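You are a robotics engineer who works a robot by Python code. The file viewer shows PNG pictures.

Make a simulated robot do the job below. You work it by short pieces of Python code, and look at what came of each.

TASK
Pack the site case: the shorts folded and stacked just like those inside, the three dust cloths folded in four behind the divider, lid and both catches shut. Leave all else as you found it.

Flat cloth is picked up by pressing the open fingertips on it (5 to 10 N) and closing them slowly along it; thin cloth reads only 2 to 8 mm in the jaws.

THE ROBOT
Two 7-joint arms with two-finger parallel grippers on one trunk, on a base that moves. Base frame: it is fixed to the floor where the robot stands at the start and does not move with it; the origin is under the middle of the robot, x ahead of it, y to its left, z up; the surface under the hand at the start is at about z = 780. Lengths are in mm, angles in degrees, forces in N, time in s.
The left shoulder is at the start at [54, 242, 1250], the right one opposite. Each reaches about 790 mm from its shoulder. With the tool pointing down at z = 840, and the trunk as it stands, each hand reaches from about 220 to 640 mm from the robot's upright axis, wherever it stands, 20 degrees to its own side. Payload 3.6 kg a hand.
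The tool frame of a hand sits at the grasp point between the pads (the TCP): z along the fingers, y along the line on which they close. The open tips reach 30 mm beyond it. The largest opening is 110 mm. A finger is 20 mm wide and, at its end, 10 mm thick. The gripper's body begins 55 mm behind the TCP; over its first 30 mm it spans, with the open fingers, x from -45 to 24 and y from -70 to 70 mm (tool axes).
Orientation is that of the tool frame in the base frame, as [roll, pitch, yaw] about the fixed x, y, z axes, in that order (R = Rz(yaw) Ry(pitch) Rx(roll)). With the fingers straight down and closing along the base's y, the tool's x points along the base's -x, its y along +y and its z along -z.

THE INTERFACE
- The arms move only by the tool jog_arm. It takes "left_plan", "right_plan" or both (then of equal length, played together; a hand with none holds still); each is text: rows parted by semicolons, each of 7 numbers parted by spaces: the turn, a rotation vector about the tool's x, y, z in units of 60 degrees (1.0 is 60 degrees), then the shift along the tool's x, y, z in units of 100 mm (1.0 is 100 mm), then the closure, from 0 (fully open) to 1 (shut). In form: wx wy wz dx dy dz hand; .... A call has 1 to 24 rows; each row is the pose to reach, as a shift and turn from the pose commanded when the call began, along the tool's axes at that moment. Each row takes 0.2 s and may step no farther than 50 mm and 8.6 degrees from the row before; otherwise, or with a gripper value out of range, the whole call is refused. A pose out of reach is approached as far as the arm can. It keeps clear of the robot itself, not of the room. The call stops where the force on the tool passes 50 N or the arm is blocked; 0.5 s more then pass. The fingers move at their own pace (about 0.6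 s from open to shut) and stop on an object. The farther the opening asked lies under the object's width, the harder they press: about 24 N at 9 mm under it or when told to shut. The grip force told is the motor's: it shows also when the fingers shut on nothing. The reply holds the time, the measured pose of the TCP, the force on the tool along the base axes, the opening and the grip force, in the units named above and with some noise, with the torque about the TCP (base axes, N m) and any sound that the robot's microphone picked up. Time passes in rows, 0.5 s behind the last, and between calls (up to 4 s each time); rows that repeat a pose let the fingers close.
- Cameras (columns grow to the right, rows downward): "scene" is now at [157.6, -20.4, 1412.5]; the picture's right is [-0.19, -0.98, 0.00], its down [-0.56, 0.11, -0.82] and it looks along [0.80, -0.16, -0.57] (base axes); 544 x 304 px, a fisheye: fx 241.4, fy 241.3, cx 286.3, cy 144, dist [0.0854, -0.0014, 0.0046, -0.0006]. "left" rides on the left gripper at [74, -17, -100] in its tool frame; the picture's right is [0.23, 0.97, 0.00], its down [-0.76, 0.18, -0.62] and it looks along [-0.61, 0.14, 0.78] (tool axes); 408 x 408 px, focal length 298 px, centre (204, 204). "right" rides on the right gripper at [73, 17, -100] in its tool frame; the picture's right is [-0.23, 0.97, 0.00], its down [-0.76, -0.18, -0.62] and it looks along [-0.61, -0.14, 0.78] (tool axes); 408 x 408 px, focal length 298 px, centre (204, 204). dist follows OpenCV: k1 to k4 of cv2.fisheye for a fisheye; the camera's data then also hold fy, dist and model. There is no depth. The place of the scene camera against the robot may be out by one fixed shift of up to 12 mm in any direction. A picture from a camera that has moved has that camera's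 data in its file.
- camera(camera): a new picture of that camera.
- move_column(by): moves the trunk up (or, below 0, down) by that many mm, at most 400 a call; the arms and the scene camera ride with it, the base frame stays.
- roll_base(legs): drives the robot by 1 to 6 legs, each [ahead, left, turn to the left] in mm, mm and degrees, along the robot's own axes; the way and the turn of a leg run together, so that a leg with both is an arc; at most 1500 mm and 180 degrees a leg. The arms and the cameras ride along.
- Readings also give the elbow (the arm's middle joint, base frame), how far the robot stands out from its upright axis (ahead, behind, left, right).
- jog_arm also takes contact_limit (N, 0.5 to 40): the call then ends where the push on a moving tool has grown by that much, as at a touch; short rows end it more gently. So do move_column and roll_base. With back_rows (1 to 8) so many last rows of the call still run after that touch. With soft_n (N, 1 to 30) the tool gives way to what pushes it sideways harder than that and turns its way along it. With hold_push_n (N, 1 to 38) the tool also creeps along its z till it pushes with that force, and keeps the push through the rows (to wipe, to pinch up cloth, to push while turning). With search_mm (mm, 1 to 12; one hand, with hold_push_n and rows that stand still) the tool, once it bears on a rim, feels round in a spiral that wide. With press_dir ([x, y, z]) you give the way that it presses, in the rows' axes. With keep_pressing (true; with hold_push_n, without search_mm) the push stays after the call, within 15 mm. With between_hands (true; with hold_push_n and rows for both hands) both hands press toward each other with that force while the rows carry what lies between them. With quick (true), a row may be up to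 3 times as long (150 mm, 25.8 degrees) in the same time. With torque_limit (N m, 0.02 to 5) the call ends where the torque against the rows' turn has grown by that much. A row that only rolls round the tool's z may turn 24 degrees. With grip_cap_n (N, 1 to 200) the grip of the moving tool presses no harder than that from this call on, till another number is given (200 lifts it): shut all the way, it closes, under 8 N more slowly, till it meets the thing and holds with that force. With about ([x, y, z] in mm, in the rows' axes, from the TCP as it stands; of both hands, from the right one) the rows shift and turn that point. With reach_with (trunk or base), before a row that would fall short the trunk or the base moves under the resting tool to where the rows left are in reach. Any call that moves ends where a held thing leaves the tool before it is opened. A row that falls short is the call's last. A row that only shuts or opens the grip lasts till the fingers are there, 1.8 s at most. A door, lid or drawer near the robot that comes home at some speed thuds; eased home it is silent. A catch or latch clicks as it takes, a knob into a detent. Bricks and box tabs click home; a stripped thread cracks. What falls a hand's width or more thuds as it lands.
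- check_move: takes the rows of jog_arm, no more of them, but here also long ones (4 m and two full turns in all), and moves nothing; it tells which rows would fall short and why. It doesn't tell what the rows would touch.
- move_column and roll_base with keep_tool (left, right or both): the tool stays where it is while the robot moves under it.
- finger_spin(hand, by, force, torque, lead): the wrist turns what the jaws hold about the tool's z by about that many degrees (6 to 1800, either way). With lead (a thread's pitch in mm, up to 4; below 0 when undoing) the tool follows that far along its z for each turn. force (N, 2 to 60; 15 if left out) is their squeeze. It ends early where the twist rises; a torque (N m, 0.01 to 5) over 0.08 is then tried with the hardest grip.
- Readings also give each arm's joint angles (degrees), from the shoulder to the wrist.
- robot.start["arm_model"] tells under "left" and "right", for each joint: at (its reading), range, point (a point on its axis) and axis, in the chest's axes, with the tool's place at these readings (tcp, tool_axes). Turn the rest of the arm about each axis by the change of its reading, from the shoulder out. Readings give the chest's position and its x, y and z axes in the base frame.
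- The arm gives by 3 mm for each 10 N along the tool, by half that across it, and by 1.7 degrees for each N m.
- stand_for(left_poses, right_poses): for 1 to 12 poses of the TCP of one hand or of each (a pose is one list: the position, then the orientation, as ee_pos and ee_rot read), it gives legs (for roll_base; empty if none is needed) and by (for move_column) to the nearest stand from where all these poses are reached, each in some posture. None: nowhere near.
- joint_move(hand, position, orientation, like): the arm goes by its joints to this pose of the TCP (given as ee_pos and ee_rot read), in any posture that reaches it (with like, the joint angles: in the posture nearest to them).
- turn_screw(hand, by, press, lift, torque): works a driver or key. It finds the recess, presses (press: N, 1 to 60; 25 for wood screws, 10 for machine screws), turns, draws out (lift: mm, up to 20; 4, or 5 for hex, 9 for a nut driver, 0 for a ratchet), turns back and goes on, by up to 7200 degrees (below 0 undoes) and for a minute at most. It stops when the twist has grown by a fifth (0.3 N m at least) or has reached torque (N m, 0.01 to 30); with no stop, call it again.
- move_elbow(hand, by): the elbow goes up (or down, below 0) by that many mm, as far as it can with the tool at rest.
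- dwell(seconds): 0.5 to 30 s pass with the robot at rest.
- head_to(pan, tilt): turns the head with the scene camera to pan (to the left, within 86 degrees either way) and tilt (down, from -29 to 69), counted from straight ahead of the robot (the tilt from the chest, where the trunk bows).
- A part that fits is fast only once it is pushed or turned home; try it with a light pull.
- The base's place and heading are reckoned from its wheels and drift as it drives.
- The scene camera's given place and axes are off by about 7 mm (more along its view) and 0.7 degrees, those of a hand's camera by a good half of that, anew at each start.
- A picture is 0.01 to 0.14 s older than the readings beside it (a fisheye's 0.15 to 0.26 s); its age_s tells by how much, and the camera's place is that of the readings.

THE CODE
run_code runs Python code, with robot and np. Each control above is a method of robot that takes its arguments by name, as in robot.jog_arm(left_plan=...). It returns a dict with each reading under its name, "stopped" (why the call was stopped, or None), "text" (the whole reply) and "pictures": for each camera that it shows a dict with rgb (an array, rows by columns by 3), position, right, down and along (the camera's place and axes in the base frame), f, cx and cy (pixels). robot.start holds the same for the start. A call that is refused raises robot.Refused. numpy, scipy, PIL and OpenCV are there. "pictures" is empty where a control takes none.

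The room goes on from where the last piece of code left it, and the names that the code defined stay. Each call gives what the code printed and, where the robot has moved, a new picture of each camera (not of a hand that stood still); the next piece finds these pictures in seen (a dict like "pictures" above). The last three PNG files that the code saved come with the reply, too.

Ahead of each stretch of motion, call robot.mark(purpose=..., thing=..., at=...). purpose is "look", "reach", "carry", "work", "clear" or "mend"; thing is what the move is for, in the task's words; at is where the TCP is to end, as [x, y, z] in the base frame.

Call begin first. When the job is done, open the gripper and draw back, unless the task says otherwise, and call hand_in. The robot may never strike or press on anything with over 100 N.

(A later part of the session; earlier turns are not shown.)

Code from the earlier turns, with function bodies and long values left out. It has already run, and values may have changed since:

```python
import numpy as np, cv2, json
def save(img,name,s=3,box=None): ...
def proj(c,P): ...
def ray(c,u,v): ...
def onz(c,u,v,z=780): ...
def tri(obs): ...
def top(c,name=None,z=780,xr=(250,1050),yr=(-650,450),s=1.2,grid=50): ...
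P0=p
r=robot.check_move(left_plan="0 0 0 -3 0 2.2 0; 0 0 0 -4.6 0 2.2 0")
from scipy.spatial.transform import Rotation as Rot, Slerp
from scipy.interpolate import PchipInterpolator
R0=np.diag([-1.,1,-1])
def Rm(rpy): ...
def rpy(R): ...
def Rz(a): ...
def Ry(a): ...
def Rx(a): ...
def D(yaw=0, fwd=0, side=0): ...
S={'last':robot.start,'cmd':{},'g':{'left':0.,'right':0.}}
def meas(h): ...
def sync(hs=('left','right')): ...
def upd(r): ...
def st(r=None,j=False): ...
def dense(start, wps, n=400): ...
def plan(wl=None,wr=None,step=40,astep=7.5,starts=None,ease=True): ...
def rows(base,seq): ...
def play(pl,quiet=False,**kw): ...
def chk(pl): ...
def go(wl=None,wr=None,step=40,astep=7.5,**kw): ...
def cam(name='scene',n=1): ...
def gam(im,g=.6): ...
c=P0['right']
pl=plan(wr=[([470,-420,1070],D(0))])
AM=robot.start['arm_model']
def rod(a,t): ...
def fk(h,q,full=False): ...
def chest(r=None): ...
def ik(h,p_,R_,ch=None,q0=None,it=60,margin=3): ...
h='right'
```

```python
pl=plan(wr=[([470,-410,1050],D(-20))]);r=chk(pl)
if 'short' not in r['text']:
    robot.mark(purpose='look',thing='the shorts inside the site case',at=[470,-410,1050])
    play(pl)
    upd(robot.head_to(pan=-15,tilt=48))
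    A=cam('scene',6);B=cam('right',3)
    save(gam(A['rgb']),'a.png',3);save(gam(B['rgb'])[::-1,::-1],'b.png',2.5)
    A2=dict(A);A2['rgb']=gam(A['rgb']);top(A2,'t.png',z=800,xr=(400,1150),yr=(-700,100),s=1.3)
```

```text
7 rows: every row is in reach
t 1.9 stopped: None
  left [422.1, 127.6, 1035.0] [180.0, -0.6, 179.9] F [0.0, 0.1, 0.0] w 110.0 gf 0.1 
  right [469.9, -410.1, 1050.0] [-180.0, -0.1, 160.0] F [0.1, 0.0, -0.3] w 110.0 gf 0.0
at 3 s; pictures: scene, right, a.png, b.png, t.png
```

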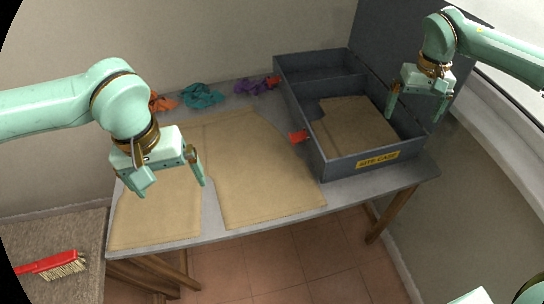

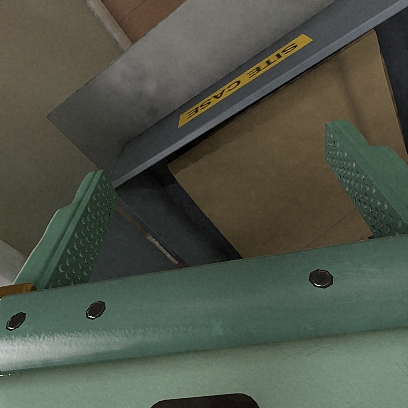

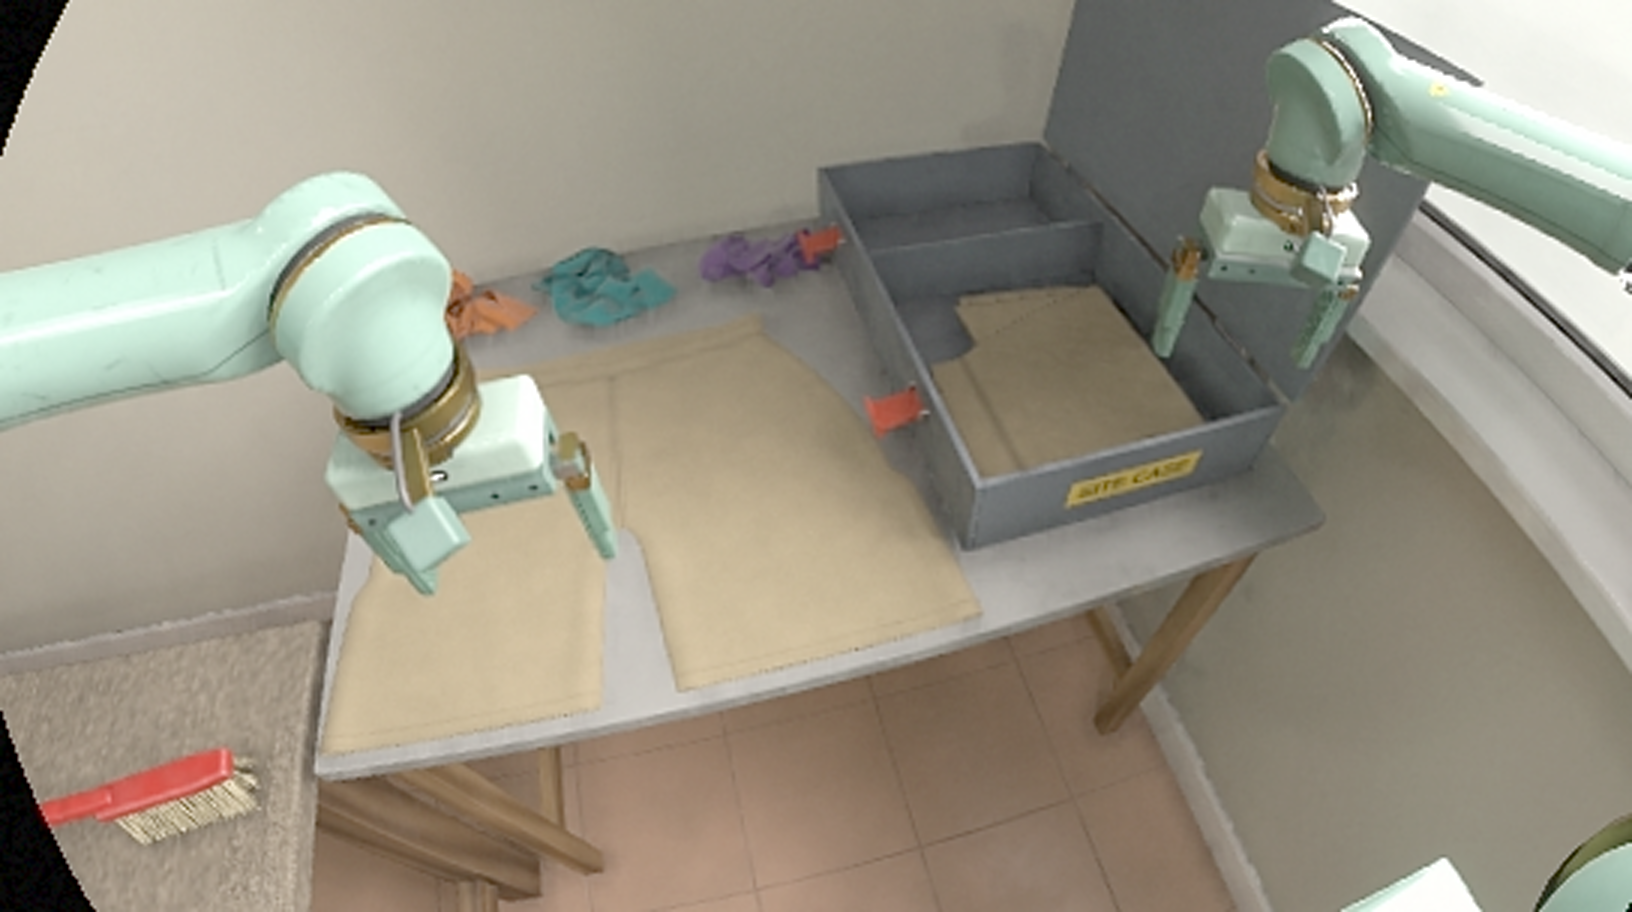

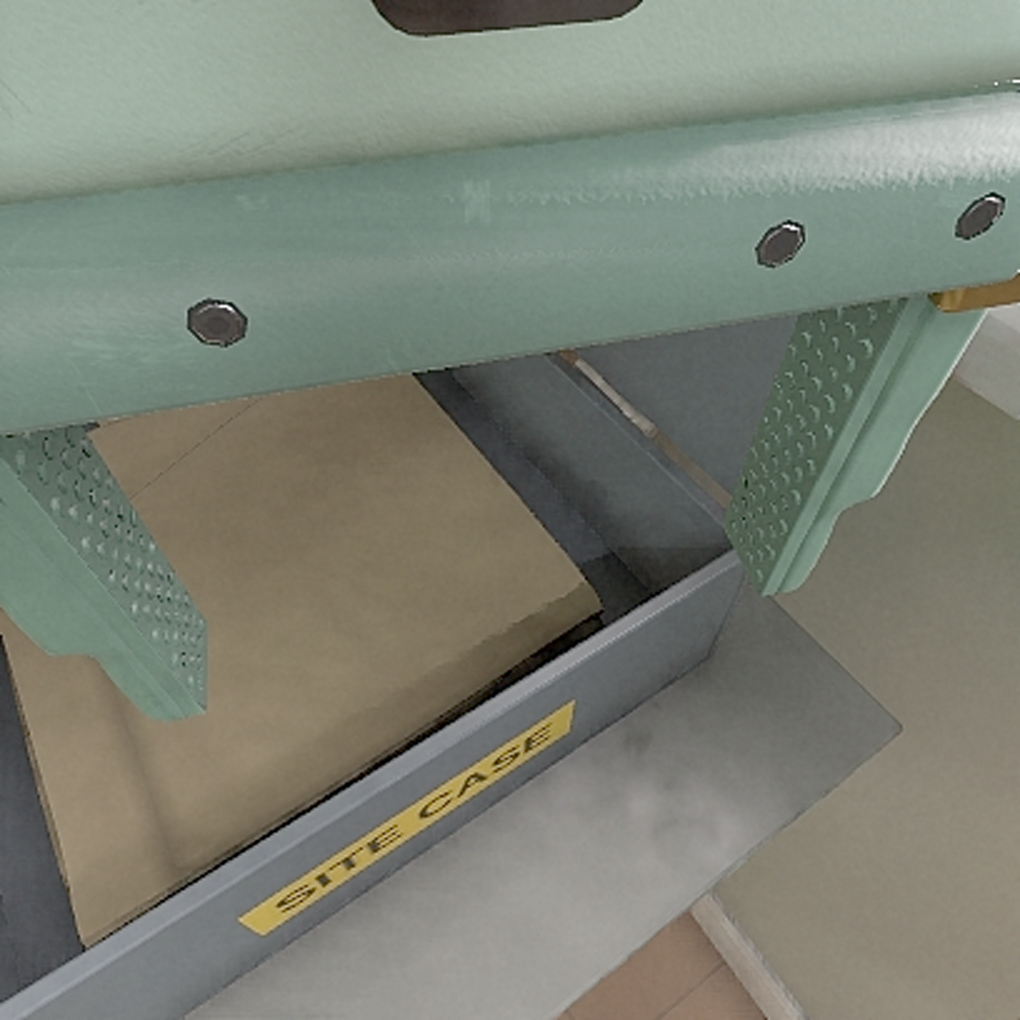

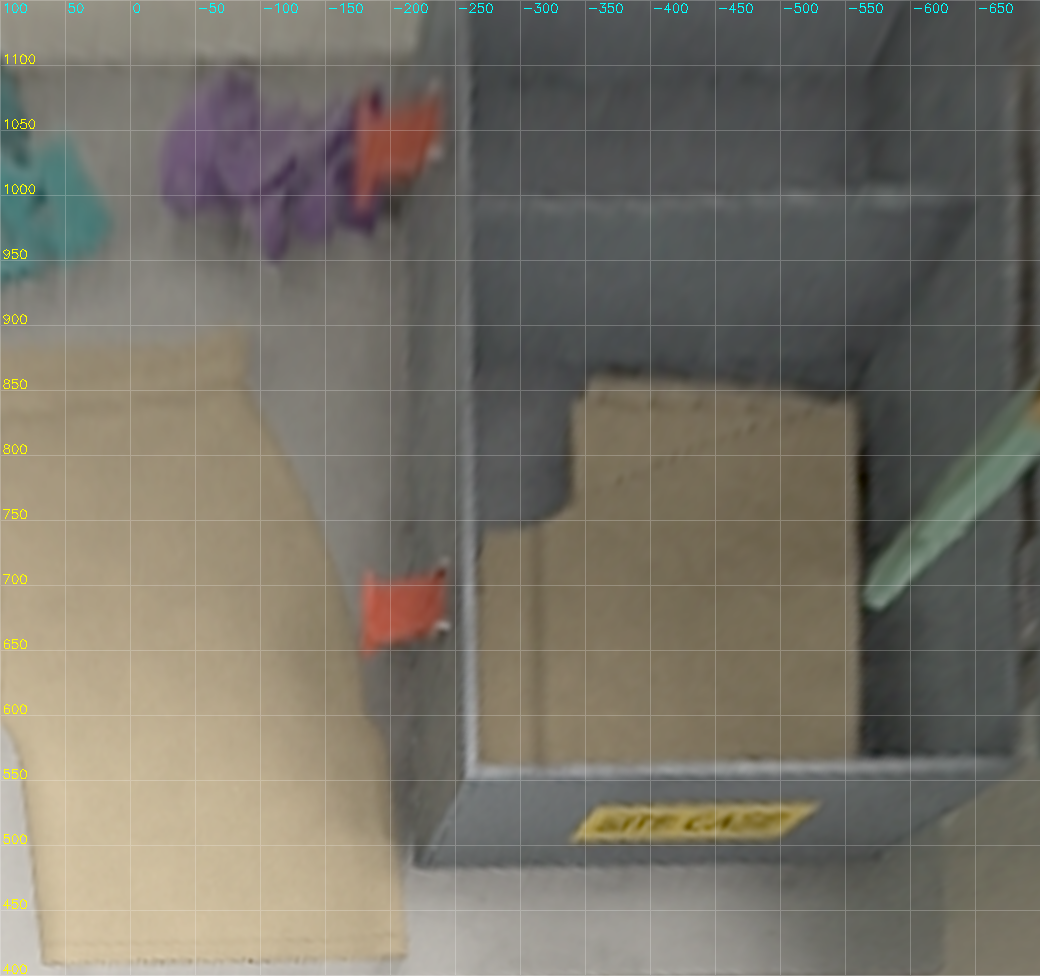

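```python
def camf(name='scene',n=10):
    cs=[robot.camera(camera=name)['pictures'][name] for i in range(n)]
    c=dict(cs[-1]); c['rgb']=np.mean([x['rgb'].astype(np.float32) for x in cs],0); return c
def enh(im,lo=None,hi=None):
    im=im.astype(np.float32); lo=np.percentile(im,1) if lo is None else lo; hi=np.percentile(im,99) if hi is None else hi
    return np.clip((im-lo)/(hi-lo)*255,0,255).astype(np.uint8)
A=camf('scene',20);B=camf('right',12)
save(enh(A['rgb'][80:175,295:420],15,130),'a.png',11)
save(enh(B['rgb'][20:275,150:408],10,130)[::-1,::-1],'b.png',4.5)
B2=dict(B);B2['rgb']=enh(B['rgb'],10,130);top(B2,'t.png',z=810,xr=(450,900),yr=(-620,-180),s=2.2)
A1,B1=A,B
```

```text
at 3 s; pictures: a.png, b.png, t.png
```

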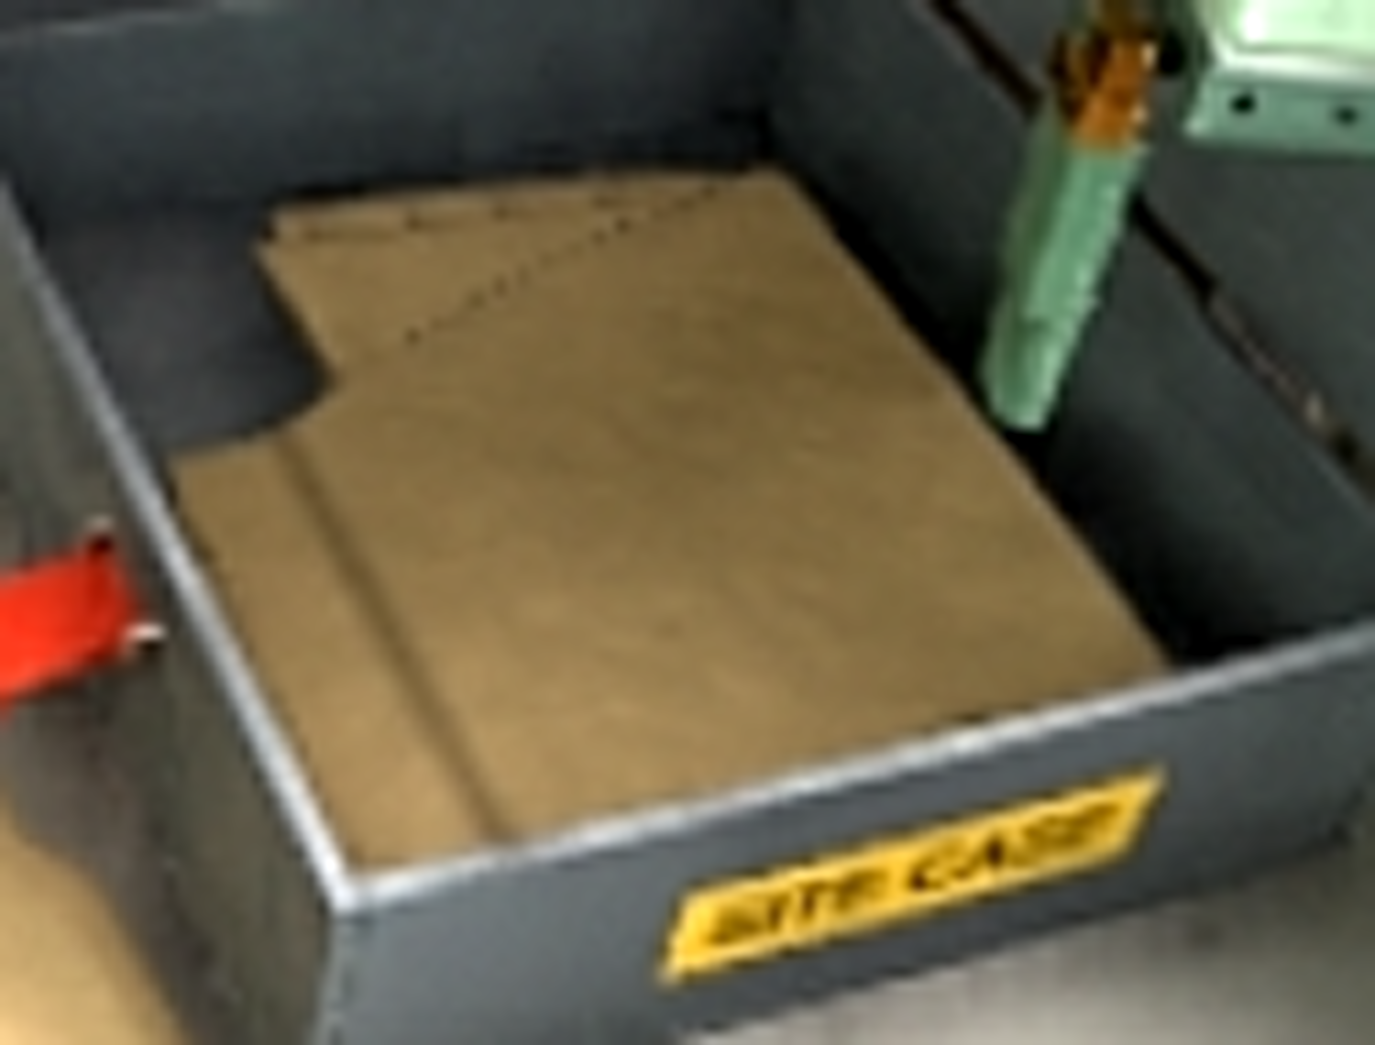

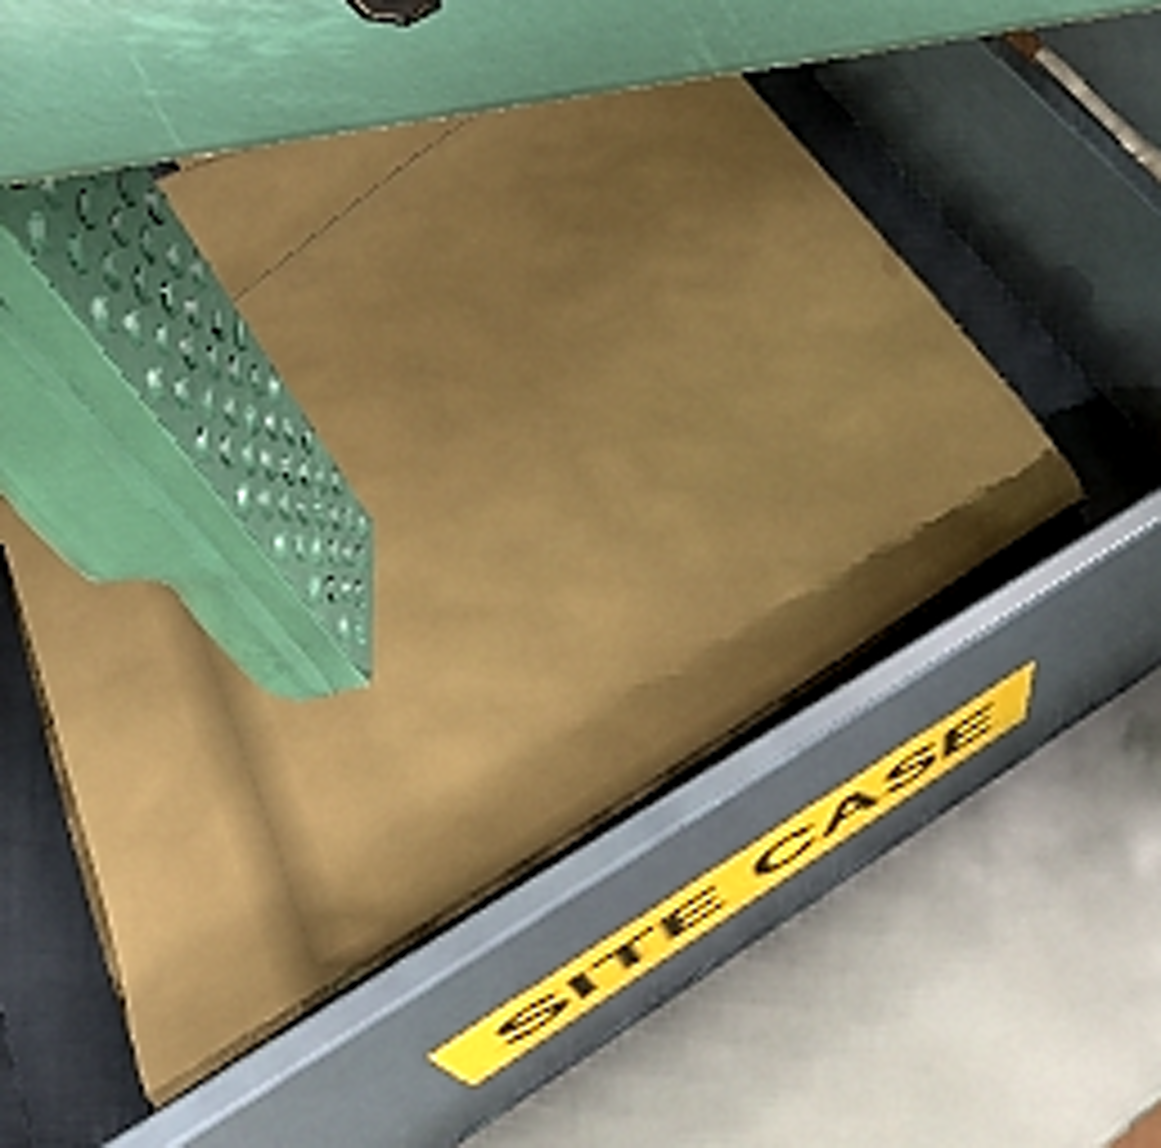

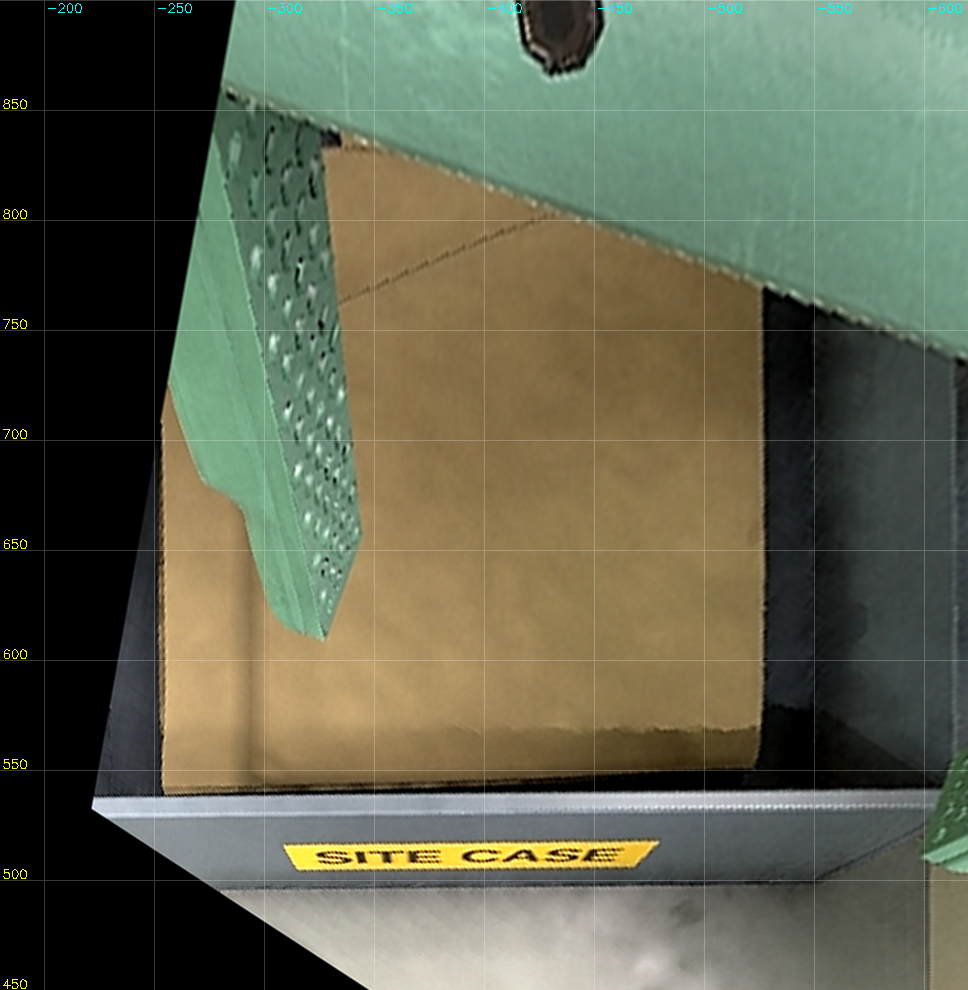

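```python
def u3(u,v,s=3,o=(0,0)): return ((u+.5)/s-.5+o[0],(v+.5)/s-.5+o[1])
for nm,(u,v) in dict(footR=(1103,732),footL=(597,870),skirt1=(1165,740),skirt2=(1230,905),skirt3=(1100,600)).items(): print(nm,onz(A1,*u3(u,v),0).round())
for nm,(u,v) in dict(tabNL=(316,765),tabNR=(1324,518),caseNL=(968,547),caseNR=(1255,468),far1=(640,250),far2=(815,215),hemL=(322,753),hemLi=(602,707),hemRi=(679,690),hemR=(982,615),waistR=(759,317),crotch=(626,530)).items(): print(nm,onz(A1,*u3(u,v),780).round())
for nm,(u,v) in dict(NL=(975,484),NR=(1286,404),FL=(818,168),FR=(1042,141),divL=(872,256),divR=(1102,222),c1tip=(872,418),c1root=(922,402),c2tip=(800,250),c2root=(840,238)).items(): print(nm,[onz(A1,*u3(u,v),z).round() for z in (860,880,895)])
print('hem corner',tri([(B1,372.4,233.8),(A1,*u3(250,245,11,(295,80)))]))
print('NR top',tri([(B1,408-1-740/2.5,408-1-555/2.5),(A1,*u3(1286,404))]))
print('tab NR',tri([(B1,408-1-903/2.5,408-1-728/2.5),(A1,*u3(1324,518))]), onz(B1,408-1-903/2.5,408-1-728/2.5))
robot.mark(purpose='look',thing='room for the base at the table')
upd(robot.head_to(pan=0,tilt=69))
A=cam('scene',4);save(gam(A['rgb']),'a.png',3);A_down=A;print(A['position'])
```

```text
footR [ 456. -608.    0.]
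footL [443. 391.   0.]
skirt1 [ 397. -723.    0.]
skirt2 [  56. -701.    0.]
skirt3 [ 734. -733.    0.]
tabNL [404. 431. 780.]
tabNR [ 413. -642.  780.]
caseNL [ 498. -231.  780.]
caseNR [ 501. -599.  780.]
far1 [1130.   63.  780.]
far2 [1149. -219.  780.]
hemL [415. 425. 780.]
hemLi [417. 140. 780.]
hemRi [419.  69. 780.]
hemR [ 422. -218.  780.]
waistR [912. -90. 780.]
crotch [607. 103. 780.]
NL [array([ 515., -235.,  860.]), array([ 501., -227.,  880.]), array([ 491., -221.,  895.])]
NR [array([ 523., -622.,  860.]), array([ 509., -599.,  880.]), array([ 498., -582.,  895.])]
FL [array([1155., -229.,  860.]), array([1117., -221.,  880.]), array([1088., -215.,  895.])]
FR [array([1169., -620.,  860.]), array([1130., -597.,  880.]), array([1101., -580.,  895.])]
divL [array([ 897., -243.,  860.]), array([ 869., -234.,  880.]), array([ 848., -228.,  895.])]
divR [array([ 908., -588.,  860.]), array([ 879., -567.,  880.]), array([ 857., -551.,  895.])]
c1tip [array([ 621., -165.,  860.]), array([ 603., -160.,  880.]), array([ 590., -156.,  895.])]
c1root [array([ 630., -221.,  860.]), array([ 612., -213.,  880.]), array([ 598., -208.,  895.])]
c2tip [array([ 936., -156.,  860.]), array([ 906., -151.,  880.]), array([ 883., -147.,  895.])]
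c2root [array([ 950., -213.,  860.]), array([ 919., -206.,  880.]), array([ 896., -201.,  895.])]
hem corner (array([ 818.65363722, -327.95204297,  820.05330079]), [array([-0.1,  0. ]), array([-0.,  0.])])
NR top (array([ 481.67026253, -533.18386076,  929.47130235]), [array([-14.6,  -2.1]), array([-4.1, -1.3])])
tab NR (array([ 416.80080271, -633.20374086,  777.44816808]), [array([-7.9,  0.8]), array([-2.7,  0.1])]) [ 421.55207952 -621.99787787  780.        ]
[ 1.1810e+02 -3.0000e-01  1.3615e+03]
at 4 s; pictures: scene, a.png
```

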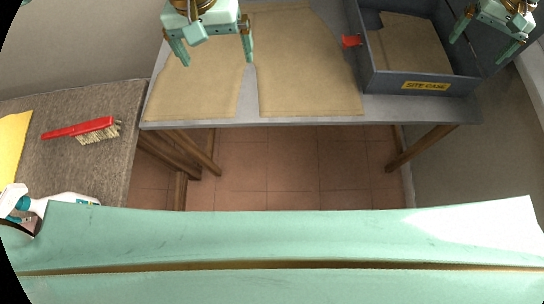

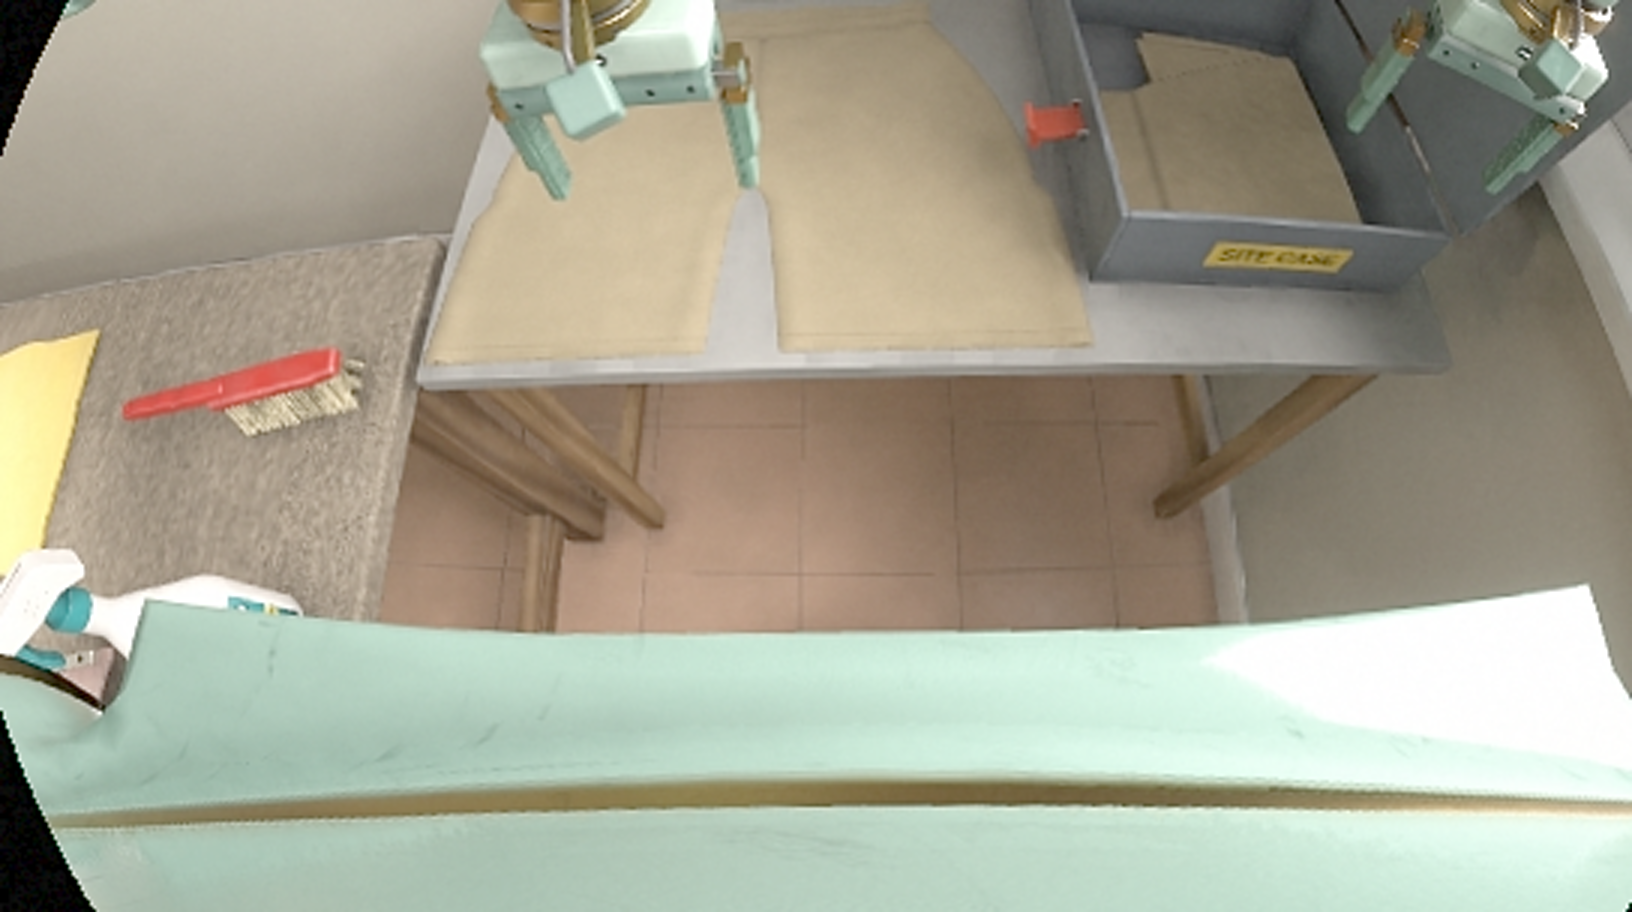

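```python
A=A_down
for nm,(u,v) in dict(edge=(816,630),footR=(1162,517),footL=(655,528),foot2=(600,540),skirt=(1218,620),bar=(555,630)).items(): print(nm,[onz(A,*u3(u,v),z).round() for z in (0,300,780)])
for nm,(u,v) in dict(t2far=(445,238),t2near=(380,620),tabNL=(418,375),tabNR=(1450,362),caseNL=(1092,279),caseNR=(1385,291),hemL=(432,362),hemLi=(707,351),hemRi=(779,351),hemR=(1093,345),crotch=(753,188)).items(): print(nm,onz(A,*u3(u,v),780).round())
for nm,(u,v) in dict(NL=(1127,212),NR=(1450,238)).items(): print(nm,[onz(A,*u3(u,v),z).round() for z in (880,890,900)])
# lid and sill
for y in (-600,-650,-700,-750):
    o=A1['position'];r=ray(A1,*u3(1352,335));print('sill low',(o+r*(y-o[1])/r[1]).round())
for pose in ([880,-70,810,180,0,180],[880,-70,810,180,20,180]):
    print(robot.stand_for(left_poses=[pose],right_poses=[[440,-190,810,180,0,90]])['text'])
    print(robot.stand_for(right_poses=[pose],left_poses=[[440,-190,810,180,0,-90]])['text'])
```

```text
edge [array([253.,  81.,   0.]), array([223.,  63., 300.]), array([176.,  34., 780.])]
footR [array([ 462., -611.,    0.]), array([ 386., -476.,  300.]), array([ 265., -261.,  780.])]
footL [array([446., 402.,   0.]), array([373., 313., 300.]), array([258., 171., 780.])]
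foot2 [array([419., 513.,   0.]), array([353., 400., 300.]), array([247., 219., 780.])]
skirt [array([ 248., -707.,    0.]), array([ 219., -551.,  300.]), array([ 174., -302.,  780.])]
bar [array([237., 589.,   0.]), array([211., 459., 300.]), array([169., 252., 780.])]
t2far [570. 448. 780.]
t2near [166. 425. 780.]
tabNL [405. 435. 780.]
tabNR [ 425. -642.  780.]
caseNL [ 504. -228.  780.]
caseNR [ 510. -579.  780.]
hemL [419. 422. 780.]
hemLi [424. 139. 780.]
hemRi [423.  73. 780.]
hemR [ 431. -218.  780.]
crotch [614. 109. 780.]
NL [array([ 509., -232.,  880.]), array([ 501., -227.,  890.]), array([ 493., -222.,  900.])]
NR [array([ 514., -594.,  880.]), array([ 505., -581.,  890.]), array([ 497., -569.,  900.])]
sill low [ 481. -600. 1002.]
sill low [ 511. -650.  968.]
sill low [ 540. -700.  935.]
sill low [ 569. -750.  901.]
legs: [[150.0, 0.0, 0.0], [0.0, 0.0, -60.0]]
by: -200.0
legs: [[300.0, 0.0, 0.0], [0.0, 0.0, 90.0]]
by: -100.0
legs: [[150.0, -75.0, 0.0], [0.0, 0.0, -30.0]]
by: -200.0
legs: [[150.0, -375.0, 0.0], [0.0, 0.0, 60.0]]
by: -300.0
at 4 s; pictures: scene
```

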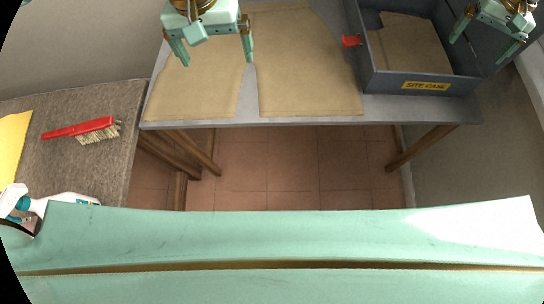

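```python
for z in (810,):
  for x in range(560,900,25):
    r=robot.stand_for(left_poses=[[x,242,z,*rpy(D(90))]])
    q,e,ea,pts=ik('left',[x,242,z],D(90),it=100)
    print(x,z,r['legs'],r['by'],'| mine',round(e),q.round())
q=S['last']['left_joint angles'];P,R,pts,axs=fk('left',q,True);print(pts.round(),P)
```

```text
560 810 [] -200.0 | mine 0 [  74.   25. -102.   53. -114.   73.  -80.]
585 810 [] -200.0 | mine 0 [  74.   18. -101.   38. -110.   74.  -89.]
610 810 [[75.0, 0.0, 0.0]] -100.0 | mine 6 [  72.    3. -102.    7. -101.   76. -108.]
635 810 [] -300.0 | mine 28 [  73.    2. -119.    5.  -81.   75. -109.]
660 810 [[75.0, 0.0, 0.0]] -200.0 | mine 48 [  73.    2. -118.    5.  -80.   75. -110.]
685 810 [[150.0, 0.0, 0.0]] -100.0 | mine 69 [  74.    2. -118.    5.  -79.   74. -110.]
710 810 [[75.0, 0.0, 0.0]] -300.0 | mine 90 [  74.    3. -117.    5.  -78.   74. -110.]
735 810 [[150.0, 0.0, 0.0]] -200.0 | mine 112 [  75.    3. -116.    5.  -77.   74. -110.]
760 810 [[225.0, 0.0, 0.0]] -100.0 | mine 133 [  75.    3. -115.    5.  -77.   73. -110.]
785 810 [[300.0, 0.0, 0.0]] -100.0 | mine 155 [  76.    3. -114.    5.  -76.   73. -111.]
810 810 [[300.0, 0.0, 0.0]] -100.0 | mine 176 [  76.    3. -113.    5.  -75.   72. -111.]
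835 810 [[300.0, 0.0, 0.0]] -100.0 | mine 198 [  76.    3. -112.    5.  -75.   71. -111.]
860 810 [[300.0, 0.0, 0.0], [0.0, 0.0, -15.0]] -100.0 | mine 220 [  76.    3. -111.    5.  -74.   71. -111.]
885 810 [[300.0, 0.0, 0.0], [0.0, 0.0, -15.0]] -100.0 | mine 242 [  76.    3. -110.    5.  -74.   70. -111.]
[[ 19. 174.   0.]
 [ 19. 242.   0.]
 [ 94. 293.  23.]
 [285. 391.  72.]
 [338. 311.  56.]
 [389. 128.  11.]
 [394. 128. -43.]] [ 405.820973    127.74741297 -177.90555168]
at 4 s; pictures: scene
```

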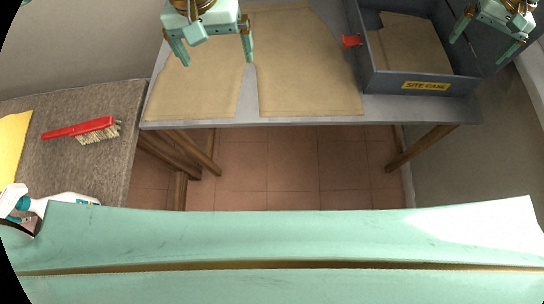

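```python
def base_now():
    b=S['last']['robot x, y, heading']; return np.array([b[0],b[1],0.]),b[2]
def to_here(p_,R_,stand,dz=0):
    # pose wanted at a future stand -> the same pose relative to the robot as it stands now
    b,hd=base_now(); Rr=Rz(hd-stand[2])
    return Rr@(np.array(p_,float)-[stand[0],stand[1],0])+b-[0,0,dz],Rr@R_
def chest_at(stand,dz=0):
    b,hd=base_now(); cp,cR=chest(); Rr=Rz(stand[2]-hd)
    return Rr@(cp-b)+[stand[0],stand[1],dz],Rr@cR
def L(yaw,tx=0,ty=0):
    # tool down with yaw; the hand leans toward +x by tx and toward +y by ty (base axes)
    v=np.radians([-ty,tx,0.]); return Rot.from_rotvec(v).as_matrix()@D(yaw)
SEED=np.array([75,25,-103,70,-120,75,-40.])
def test(h,p_,R_,stand,dz=0):
    ch=chest_at(stand,dz); best=None
    for j7 in (-100,0,100):
        s=SEED.copy();s[6]=j7
        q,e,ea,pts=ik(h,p_,R_,ch,s,it=40)
        if best is None or e+3*ea<best[1]+3*best[2]-.5: best=(q,e,ea,pts)
        if e<1: break
    q,e,ea,pts=best; w=ch[1].T@(pts[5]-ch[0]); el=ch[1].T@(pts[3]-ch[0]); sh=np.linalg.norm(pts[5]-pts[1])
    return f"e{e:.0f}/{ea:.0f} reach {sh:.0f} q{q.round().astype(int).tolist()} wrist{w.round().astype(int).tolist()} elbow{pts[3].round().astype(int).tolist()}"
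for stand in ([200,-250,15],[200,-250,30],[200,-200,20],[200,-150,20],[200,-100,10]):
    print(stand)
    print('  L',test('left',[450,-185,810],L(95,0,8),stand,-150))
    print('  R',test('right',[880,-60,810],L(-180,-30,0),stand,-150))
    print('  R',test('right',[880,-60,810],L(-90,0,-10),stand,-150))
for stand in ([200,100,20],[200,100,35],[200,170,30],[200,170,45]):
    print(stand)
    print('  L',test('left',[450,400,820],L(90,0,45),stand,-150))
    print('  R',test('right',[880,275,820],L(-180,-30,25),stand,-150))
    print('  R',test('right',[880,275,820],L(-90,-15,25),stand,-150))
```

```text
[200, -250, 15]
  L e0/0 reach 320 q[78, 16, -97, 127, -142, 100, -18] wrist[238, 22, -81] elbow[459, 131, 1004]
  R e35/1 reach 603 q[83, -20, -102, 9, -128, 67, 37] wrist[564, 5, -77] elbow[547, -267, 1032]
  R e73/5 reach 602 q[87, -16, -105, 5, -91, 84, -81] wrist[589, -52, -38] elbow[564, -284, 1048]
[200, -250, 30]
  L e0/0 reach 370 q[79, 3, -97, 116, -138, 99, -31] wrist[235, -47, -81] elbow[393, 125, 1007]
  R e0/0 reach 572 q[79, 11, -80, 48, -160, 86, 47] wrist[575, -129, -72] elbow[644, -310, 1015]
  R e20/1 reach 598 q[88, 8, -99, 25, -100, 83, -70] wrist[615, -207, -44] elbow[644, -291, 1053]
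[200, -200, 20]
  L e0/0 reach 363 q[77, 2, -97, 117, -142, 101, -20] wrist[222, -48, -83] elbow[454, 131, 999]
  R e0/0 reach 582 q[78, 2, -78, 41, -160, 82, 41] wrist[571, -70, -73] elbow[611, -288, 1014]
  R e34/2 reach 598 q[88, 2, -100, 25, -99, 83, -73] wrist[608, -140, -43] elbow[619, -284, 1054]
[200, -150, 20]
  L e0/0 reach 394 q[76, -8, -97, 110, -142, 102, -19] wrist[205, -95, -84] elbow[463, 131, 995]
  R e0/0 reach 554 q[77, 14, -80, 58, -161, 86, 43] wrist[554, -117, -74] elbow[628, -301, 1008]
  R e13/1 reach 600 q[87, 5, -99, 22, -100, 86, -79] wrist[615, -182, -45] elbow[624, -249, 1051]
[200, -100, 10]
  L e0/0 reach 402 q[75, -8, -96, 108, -145, 103, -11] wrist[209, -103, -84] elbow[506, 126, 992]
  R e0/0 reach 571 q[78, 5, -79, 49, -158, 80, 36] wrist[557, -63, -74] elbow[591, -272, 1009]
  R e33/2 reach 598 q[88, 0, -101, 25, -98, 84, -82] wrist[604, -120, -42] elbow[595, -245, 1055]
[200, 100, 20]
  L e0/0 reach 367 q[66, 67, -83, 116, -84, 69, -96] wrist[359, 321, -113] elbow[197, 653, 1030]
  R e57/1 reach 603 q[82, -20, -95, 8, -159, 95, 29] wrist[564, 4, -82] elbow[546, 113, 1031]
  R e77/4 reach 602 q[87, -20, -119, 5, -123, 102, -73] wrist[576, -15, -41] elbow[552, 112, 1044]
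[200, 100, 35]
  L e0/0 reach 425 q[72, 44, -85, 102, -88, 81, -102] wrist[429, 211, -107] elbow[178, 621, 1003]
  R e0/0 reach 596 q[84, 3, -99, 29, -158, 104, 35] wrist[600, -132, -77] elbow[627, 121, 1036]
  R e19/2 reach 602 q[87, -7, -136, 5, -104, 102, -73] wrist[613, -156, -50] elbow[598, 153, 1033]
[200, 170, 30]
  L e0/0 reach 376 q[67, 46, -83, 114, -94, 71, -84] wrist[374, 189, -112] elbow[209, 690, 989]
  R e0/0 reach 570 q[87, 12, -103, 49, -157, 106, 40] wrist[574, -138, -79] elbow[653, 108, 1048]
  R e0/0 reach 601 q[88, 1, -111, 19, -133, 103, -70] wrist[612, -158, -57] elbow[623, 164, 1048]
[200, 170, 45]
  L e0/0 reach 437 q[71, 25, -86, 98, -94, 81, -94] wrist[410, 80, -109] elbow[184, 647, 980]
  R e0/0 reach 509 q[91, 40, -108, 76, -157, 111, 51] wrist[519, -289, -85] elbow[716, 91, 1071]
  R e0/0 reach 540 q[94, 37, -111, 64, -138, 108, -50] wrist[550, -318, -63] elbow[714, 109, 1083]
at 4 s; pictures: none, as the robot has not moved
```

```python
robot.mark(purpose='look',thing='room for the left elbow over the side table')
upd(robot.head_to(pan=42,tilt=45))
A=cam('scene',6);save(gam(A['rgb'],.8),'a.png',3);A_left=A;print(A['position'])
```

```text
[ 126.    63.7 1394.8]
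at 6 s; pictures: scene, a.png
```

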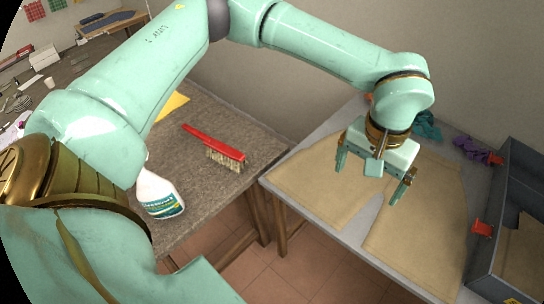

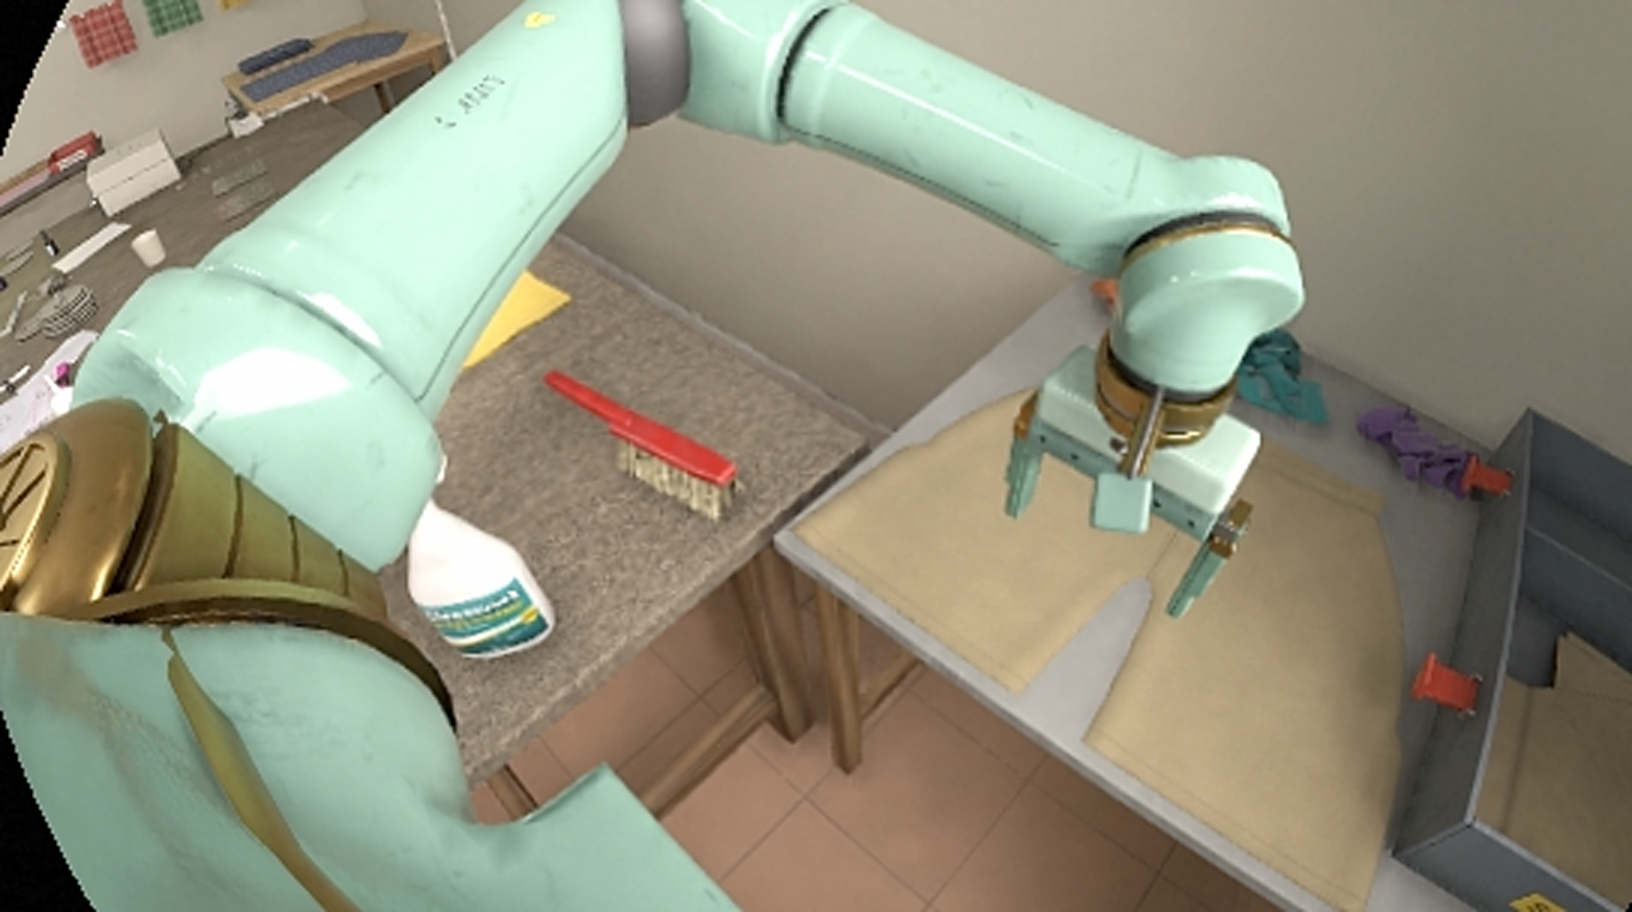

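```python
A=A_left
for nm,(u,v) in dict(b1=(465,655),b2=(552,635),t2far=(868,440),t2e=(600,672),t2e2=(470,770),tabNL=(775,538),brush=(718,515),hemL=(794,530),hemLi=(1021,691),hemRi=(1084,740),crotch=(1146,580),waistR=(1384,493),caseNL=(1393,853)).items(): print(nm,[onz(A,*u3(u,v),z).round() for z in (740,780)])
print('t2far',tri([(A,*u3(868,440)),(A_down,*u3(445,238)),(A1,*u3(330,620))]))
print('brush',tri([(A,*u3(548,378)),(A_down,*u3(126,410))]))
for z in (950,1000,1030): print('head',z,onz(A_down,*u3(40,560),z).round(),onz(A_down,*u3(110,612),z).round(),onz(A,*u3(425,505),z).round())
for nm,(u,v) in dict(foot=(852,772),foot2=(800,740)).items(): print(nm,onz(A,*u3(u,v),0).round())
```

```text
b1 [array([ 85., 589., 740.]), array([ 88., 557., 780.])]
b2 [array([171., 540., 740.]), array([168., 511., 780.])]
t2far [array([608., 484., 740.]), array([579., 458., 780.])]
t2e [array([184., 468., 740.]), array([180., 443., 780.])]
t2e2 [array([ 24., 473., 740.]), array([ 30., 448., 780.])]
tabNL [array([423., 460., 740.]), array([405., 435., 780.])]
brush [array([401., 533., 740.]), array([384., 504., 780.])]
hemL [array([446., 452., 740.]), array([426., 428., 780.])]
hemLi [array([452., 146., 740.]), array([432., 141., 780.])]
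hemRi [array([448.,  70., 740.]), array([428.,  69., 780.])]
crotch [array([652., 111., 740.]), array([620., 108., 780.])]
waistR [array([ 997., -100.,  740.]), array([944., -90., 780.])]
caseNL [array([ 531., -247.,  740.]), array([ 506., -228.,  780.])]
t2far (array([614.76341399, 491.79708577, 720.32247693]), [array([-0.5,  1.7]), array([0.4, 0.4]), array([-1.4, -2.1])])
brush (array([371.26047166, 854.40848151, 787.78825536]), [array([-0.5, -0.2]), array([ 0.6, -0.2])])
head 950 [165. 681. 950.] [133. 566. 950.] [140. 580. 950.]
head 1000 [ 160.  598. 1000.] [ 132.  497. 1000.] [ 138.  522. 1000.]
head 1030 [ 156.  549. 1030.] [ 130.  456. 1030.] [ 137.  487. 1030.]
foot [463. 388.   0.]
foot2 [443. 508.   0.]
at 6 s; pictures: none, as the robot has not moved
```

```python
def chk2(stand,wl,wr,dz=0):
    # rough check of a future pair of poses from the present stand
    a=[to_here(w[0],w[1],stand,dz) for w in wl] if wl else None; b=[to_here(w[0],w[1],stand,dz) for w in wr] if wr else None
    return a,b
pre_l=([380,135,1000],D(50)); pre_r=([420,-250,1040],D(-170))
for s0,s1 in (([200,100,30],[200,-160,25]),([210,100,32],[210,-170,25])):
    a0,b0=chk2(s0,[([450,405,810],L(90,0,15))],[([885,272,810],L(-170,-35,-6))])
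    a1,b1=chk2(s1,[([450,-180,820],L(95,0,10))],[([885,-58,820],L(-170,-35,-15))])
    print(s0,s1,a0[0][0].round(),b0[0][0].round(),a1[0][0].round(),b1[0][0].round())
    print('  L',test('left',[450,405,810],L(90,0,15),s0));print('  R',test('right',[885,272,810],L(-170,-35,-6),s0))
    print('  L',test('left',[450,-180,820],L(95,0,10),s1));print('  R',test('right',[885,-58,820],L(-170,-35,-15),s1))
    chk(plan([pre_l]+a0+a1,[pre_r]+b0+b1))
```

```text
[200, 100, 30] [200, -160, 25] [367. 138. 810.] [ 678. -195.  810.] [ 217. -126.  820.] [ 663. -198.  820.]
  L e0/0 reach 428 q[66, 39, -101, 101, -125, 68, -75] wrist[380, 180, -223] elbow[235, 602, 1118]
  R e0/0 reach 599 q[65, 3, -81, 23, -157, 50, 51] wrist[565, -157, -234] elbow[597, 67, 1095]
  L e0/0 reach 452 q[59, -6, -107, 94, -151, 86, -27] wrist[218, -96, -225] elbow[393, 132, 1061]
  R e0/0 reach 568 q[61, 19, -78, 50, -161, 48, 54] wrist[536, -195, -232] elbow[612, -314, 1081]
46 rows: every row is in reach
[210, 100, 32] [210, -170, 25] [364. 130. 810.] [ 663. -213.  810.] [ 212. -112.  820.] [ 658. -185.  820.]
  L e0/0 reach 428 q[66, 38, -101, 101, -125, 69, -76] wrist[378, 172, -223] elbow[233, 600, 1117]
  R e0/0 reach 585 q[65, 12, -88, 39, -160, 56, 59] wrist[551, -171, -235] elbow[631, 39, 1094]
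  L e0/0 reach 440 q[59, -4, -107, 97, -152, 87, -26] wrist[214, -82, -225] elbow[400, 133, 1060]
  R e0/0 reach 565 q[62, 19, -83, 52, -160, 49, 59] wrist[531, -181, -232] elbow[625, -321, 1087]
45 rows: right hand would fall short: row 20, 21 (row 20: the arm is stretched; short by 7.0 mm and 262.0 degrees; another posture of the arm reaches the last pose; with reach_with the robot looks for a place from which the rows are in reach)
at 6 s; pictures: scene
```

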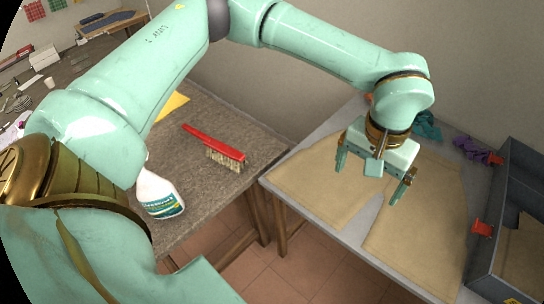

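```python
pre_l=([380,135,980],D(55)); pre_r=([400,-230,1020],L(-180,8,0))
mid_l=([400,131,1007],D(27)); mid_r=([435,-320,1035],D(-100))
pl=plan([mid_l,pre_l],[mid_r,pre_r],astep=8);r=chk(pl)
if 'short' not in r['text']:
    robot.mark(purpose='reach',thing='shorts',at=[450,405,810])
    play(pl);st(j=True)
    B=cam('right',3);save(gam(B['rgb'],.8),'b.png',2.5);B_body=B
```

```text
22 rows: every row is in reach
t 10.6 stopped: None
  left [380.1, 135.3, 980.0] [-180.0, 0.0, -124.9] F [0.5, 0.1, 0.1] w 110.0 gf 0.1 
  right [400.1, -229.7, 1020.0] [-180.0, 7.9, -0.1] F [-0.1, 0.0, 0.1] w 110.0 gf 0.0 
t 10.6 stopped: None
  left [380.1, 135.3, 980.0] [-180.0, 0.0, -124.9] F [0.5, 0.1, 0.1] w 110.0 gf 0.1 ([95.6, 37.4, -105.9, 119.9, -125.0, 91.0, -68.4], [319.0, 409.0, 1243.1])
  right [400.1, -229.7, 1020.0] [-180.0, 7.9, -0.1] F [-0.1, 0.0, 0.1] w 110.0 gf 0.0 ([79.8, 51.7, -78.4, 114.5, -132.9, 119.7, 21.5], [263.0, -469.1, 1197.1])
at 11 s; pictures: scene, right, left, b.png
```

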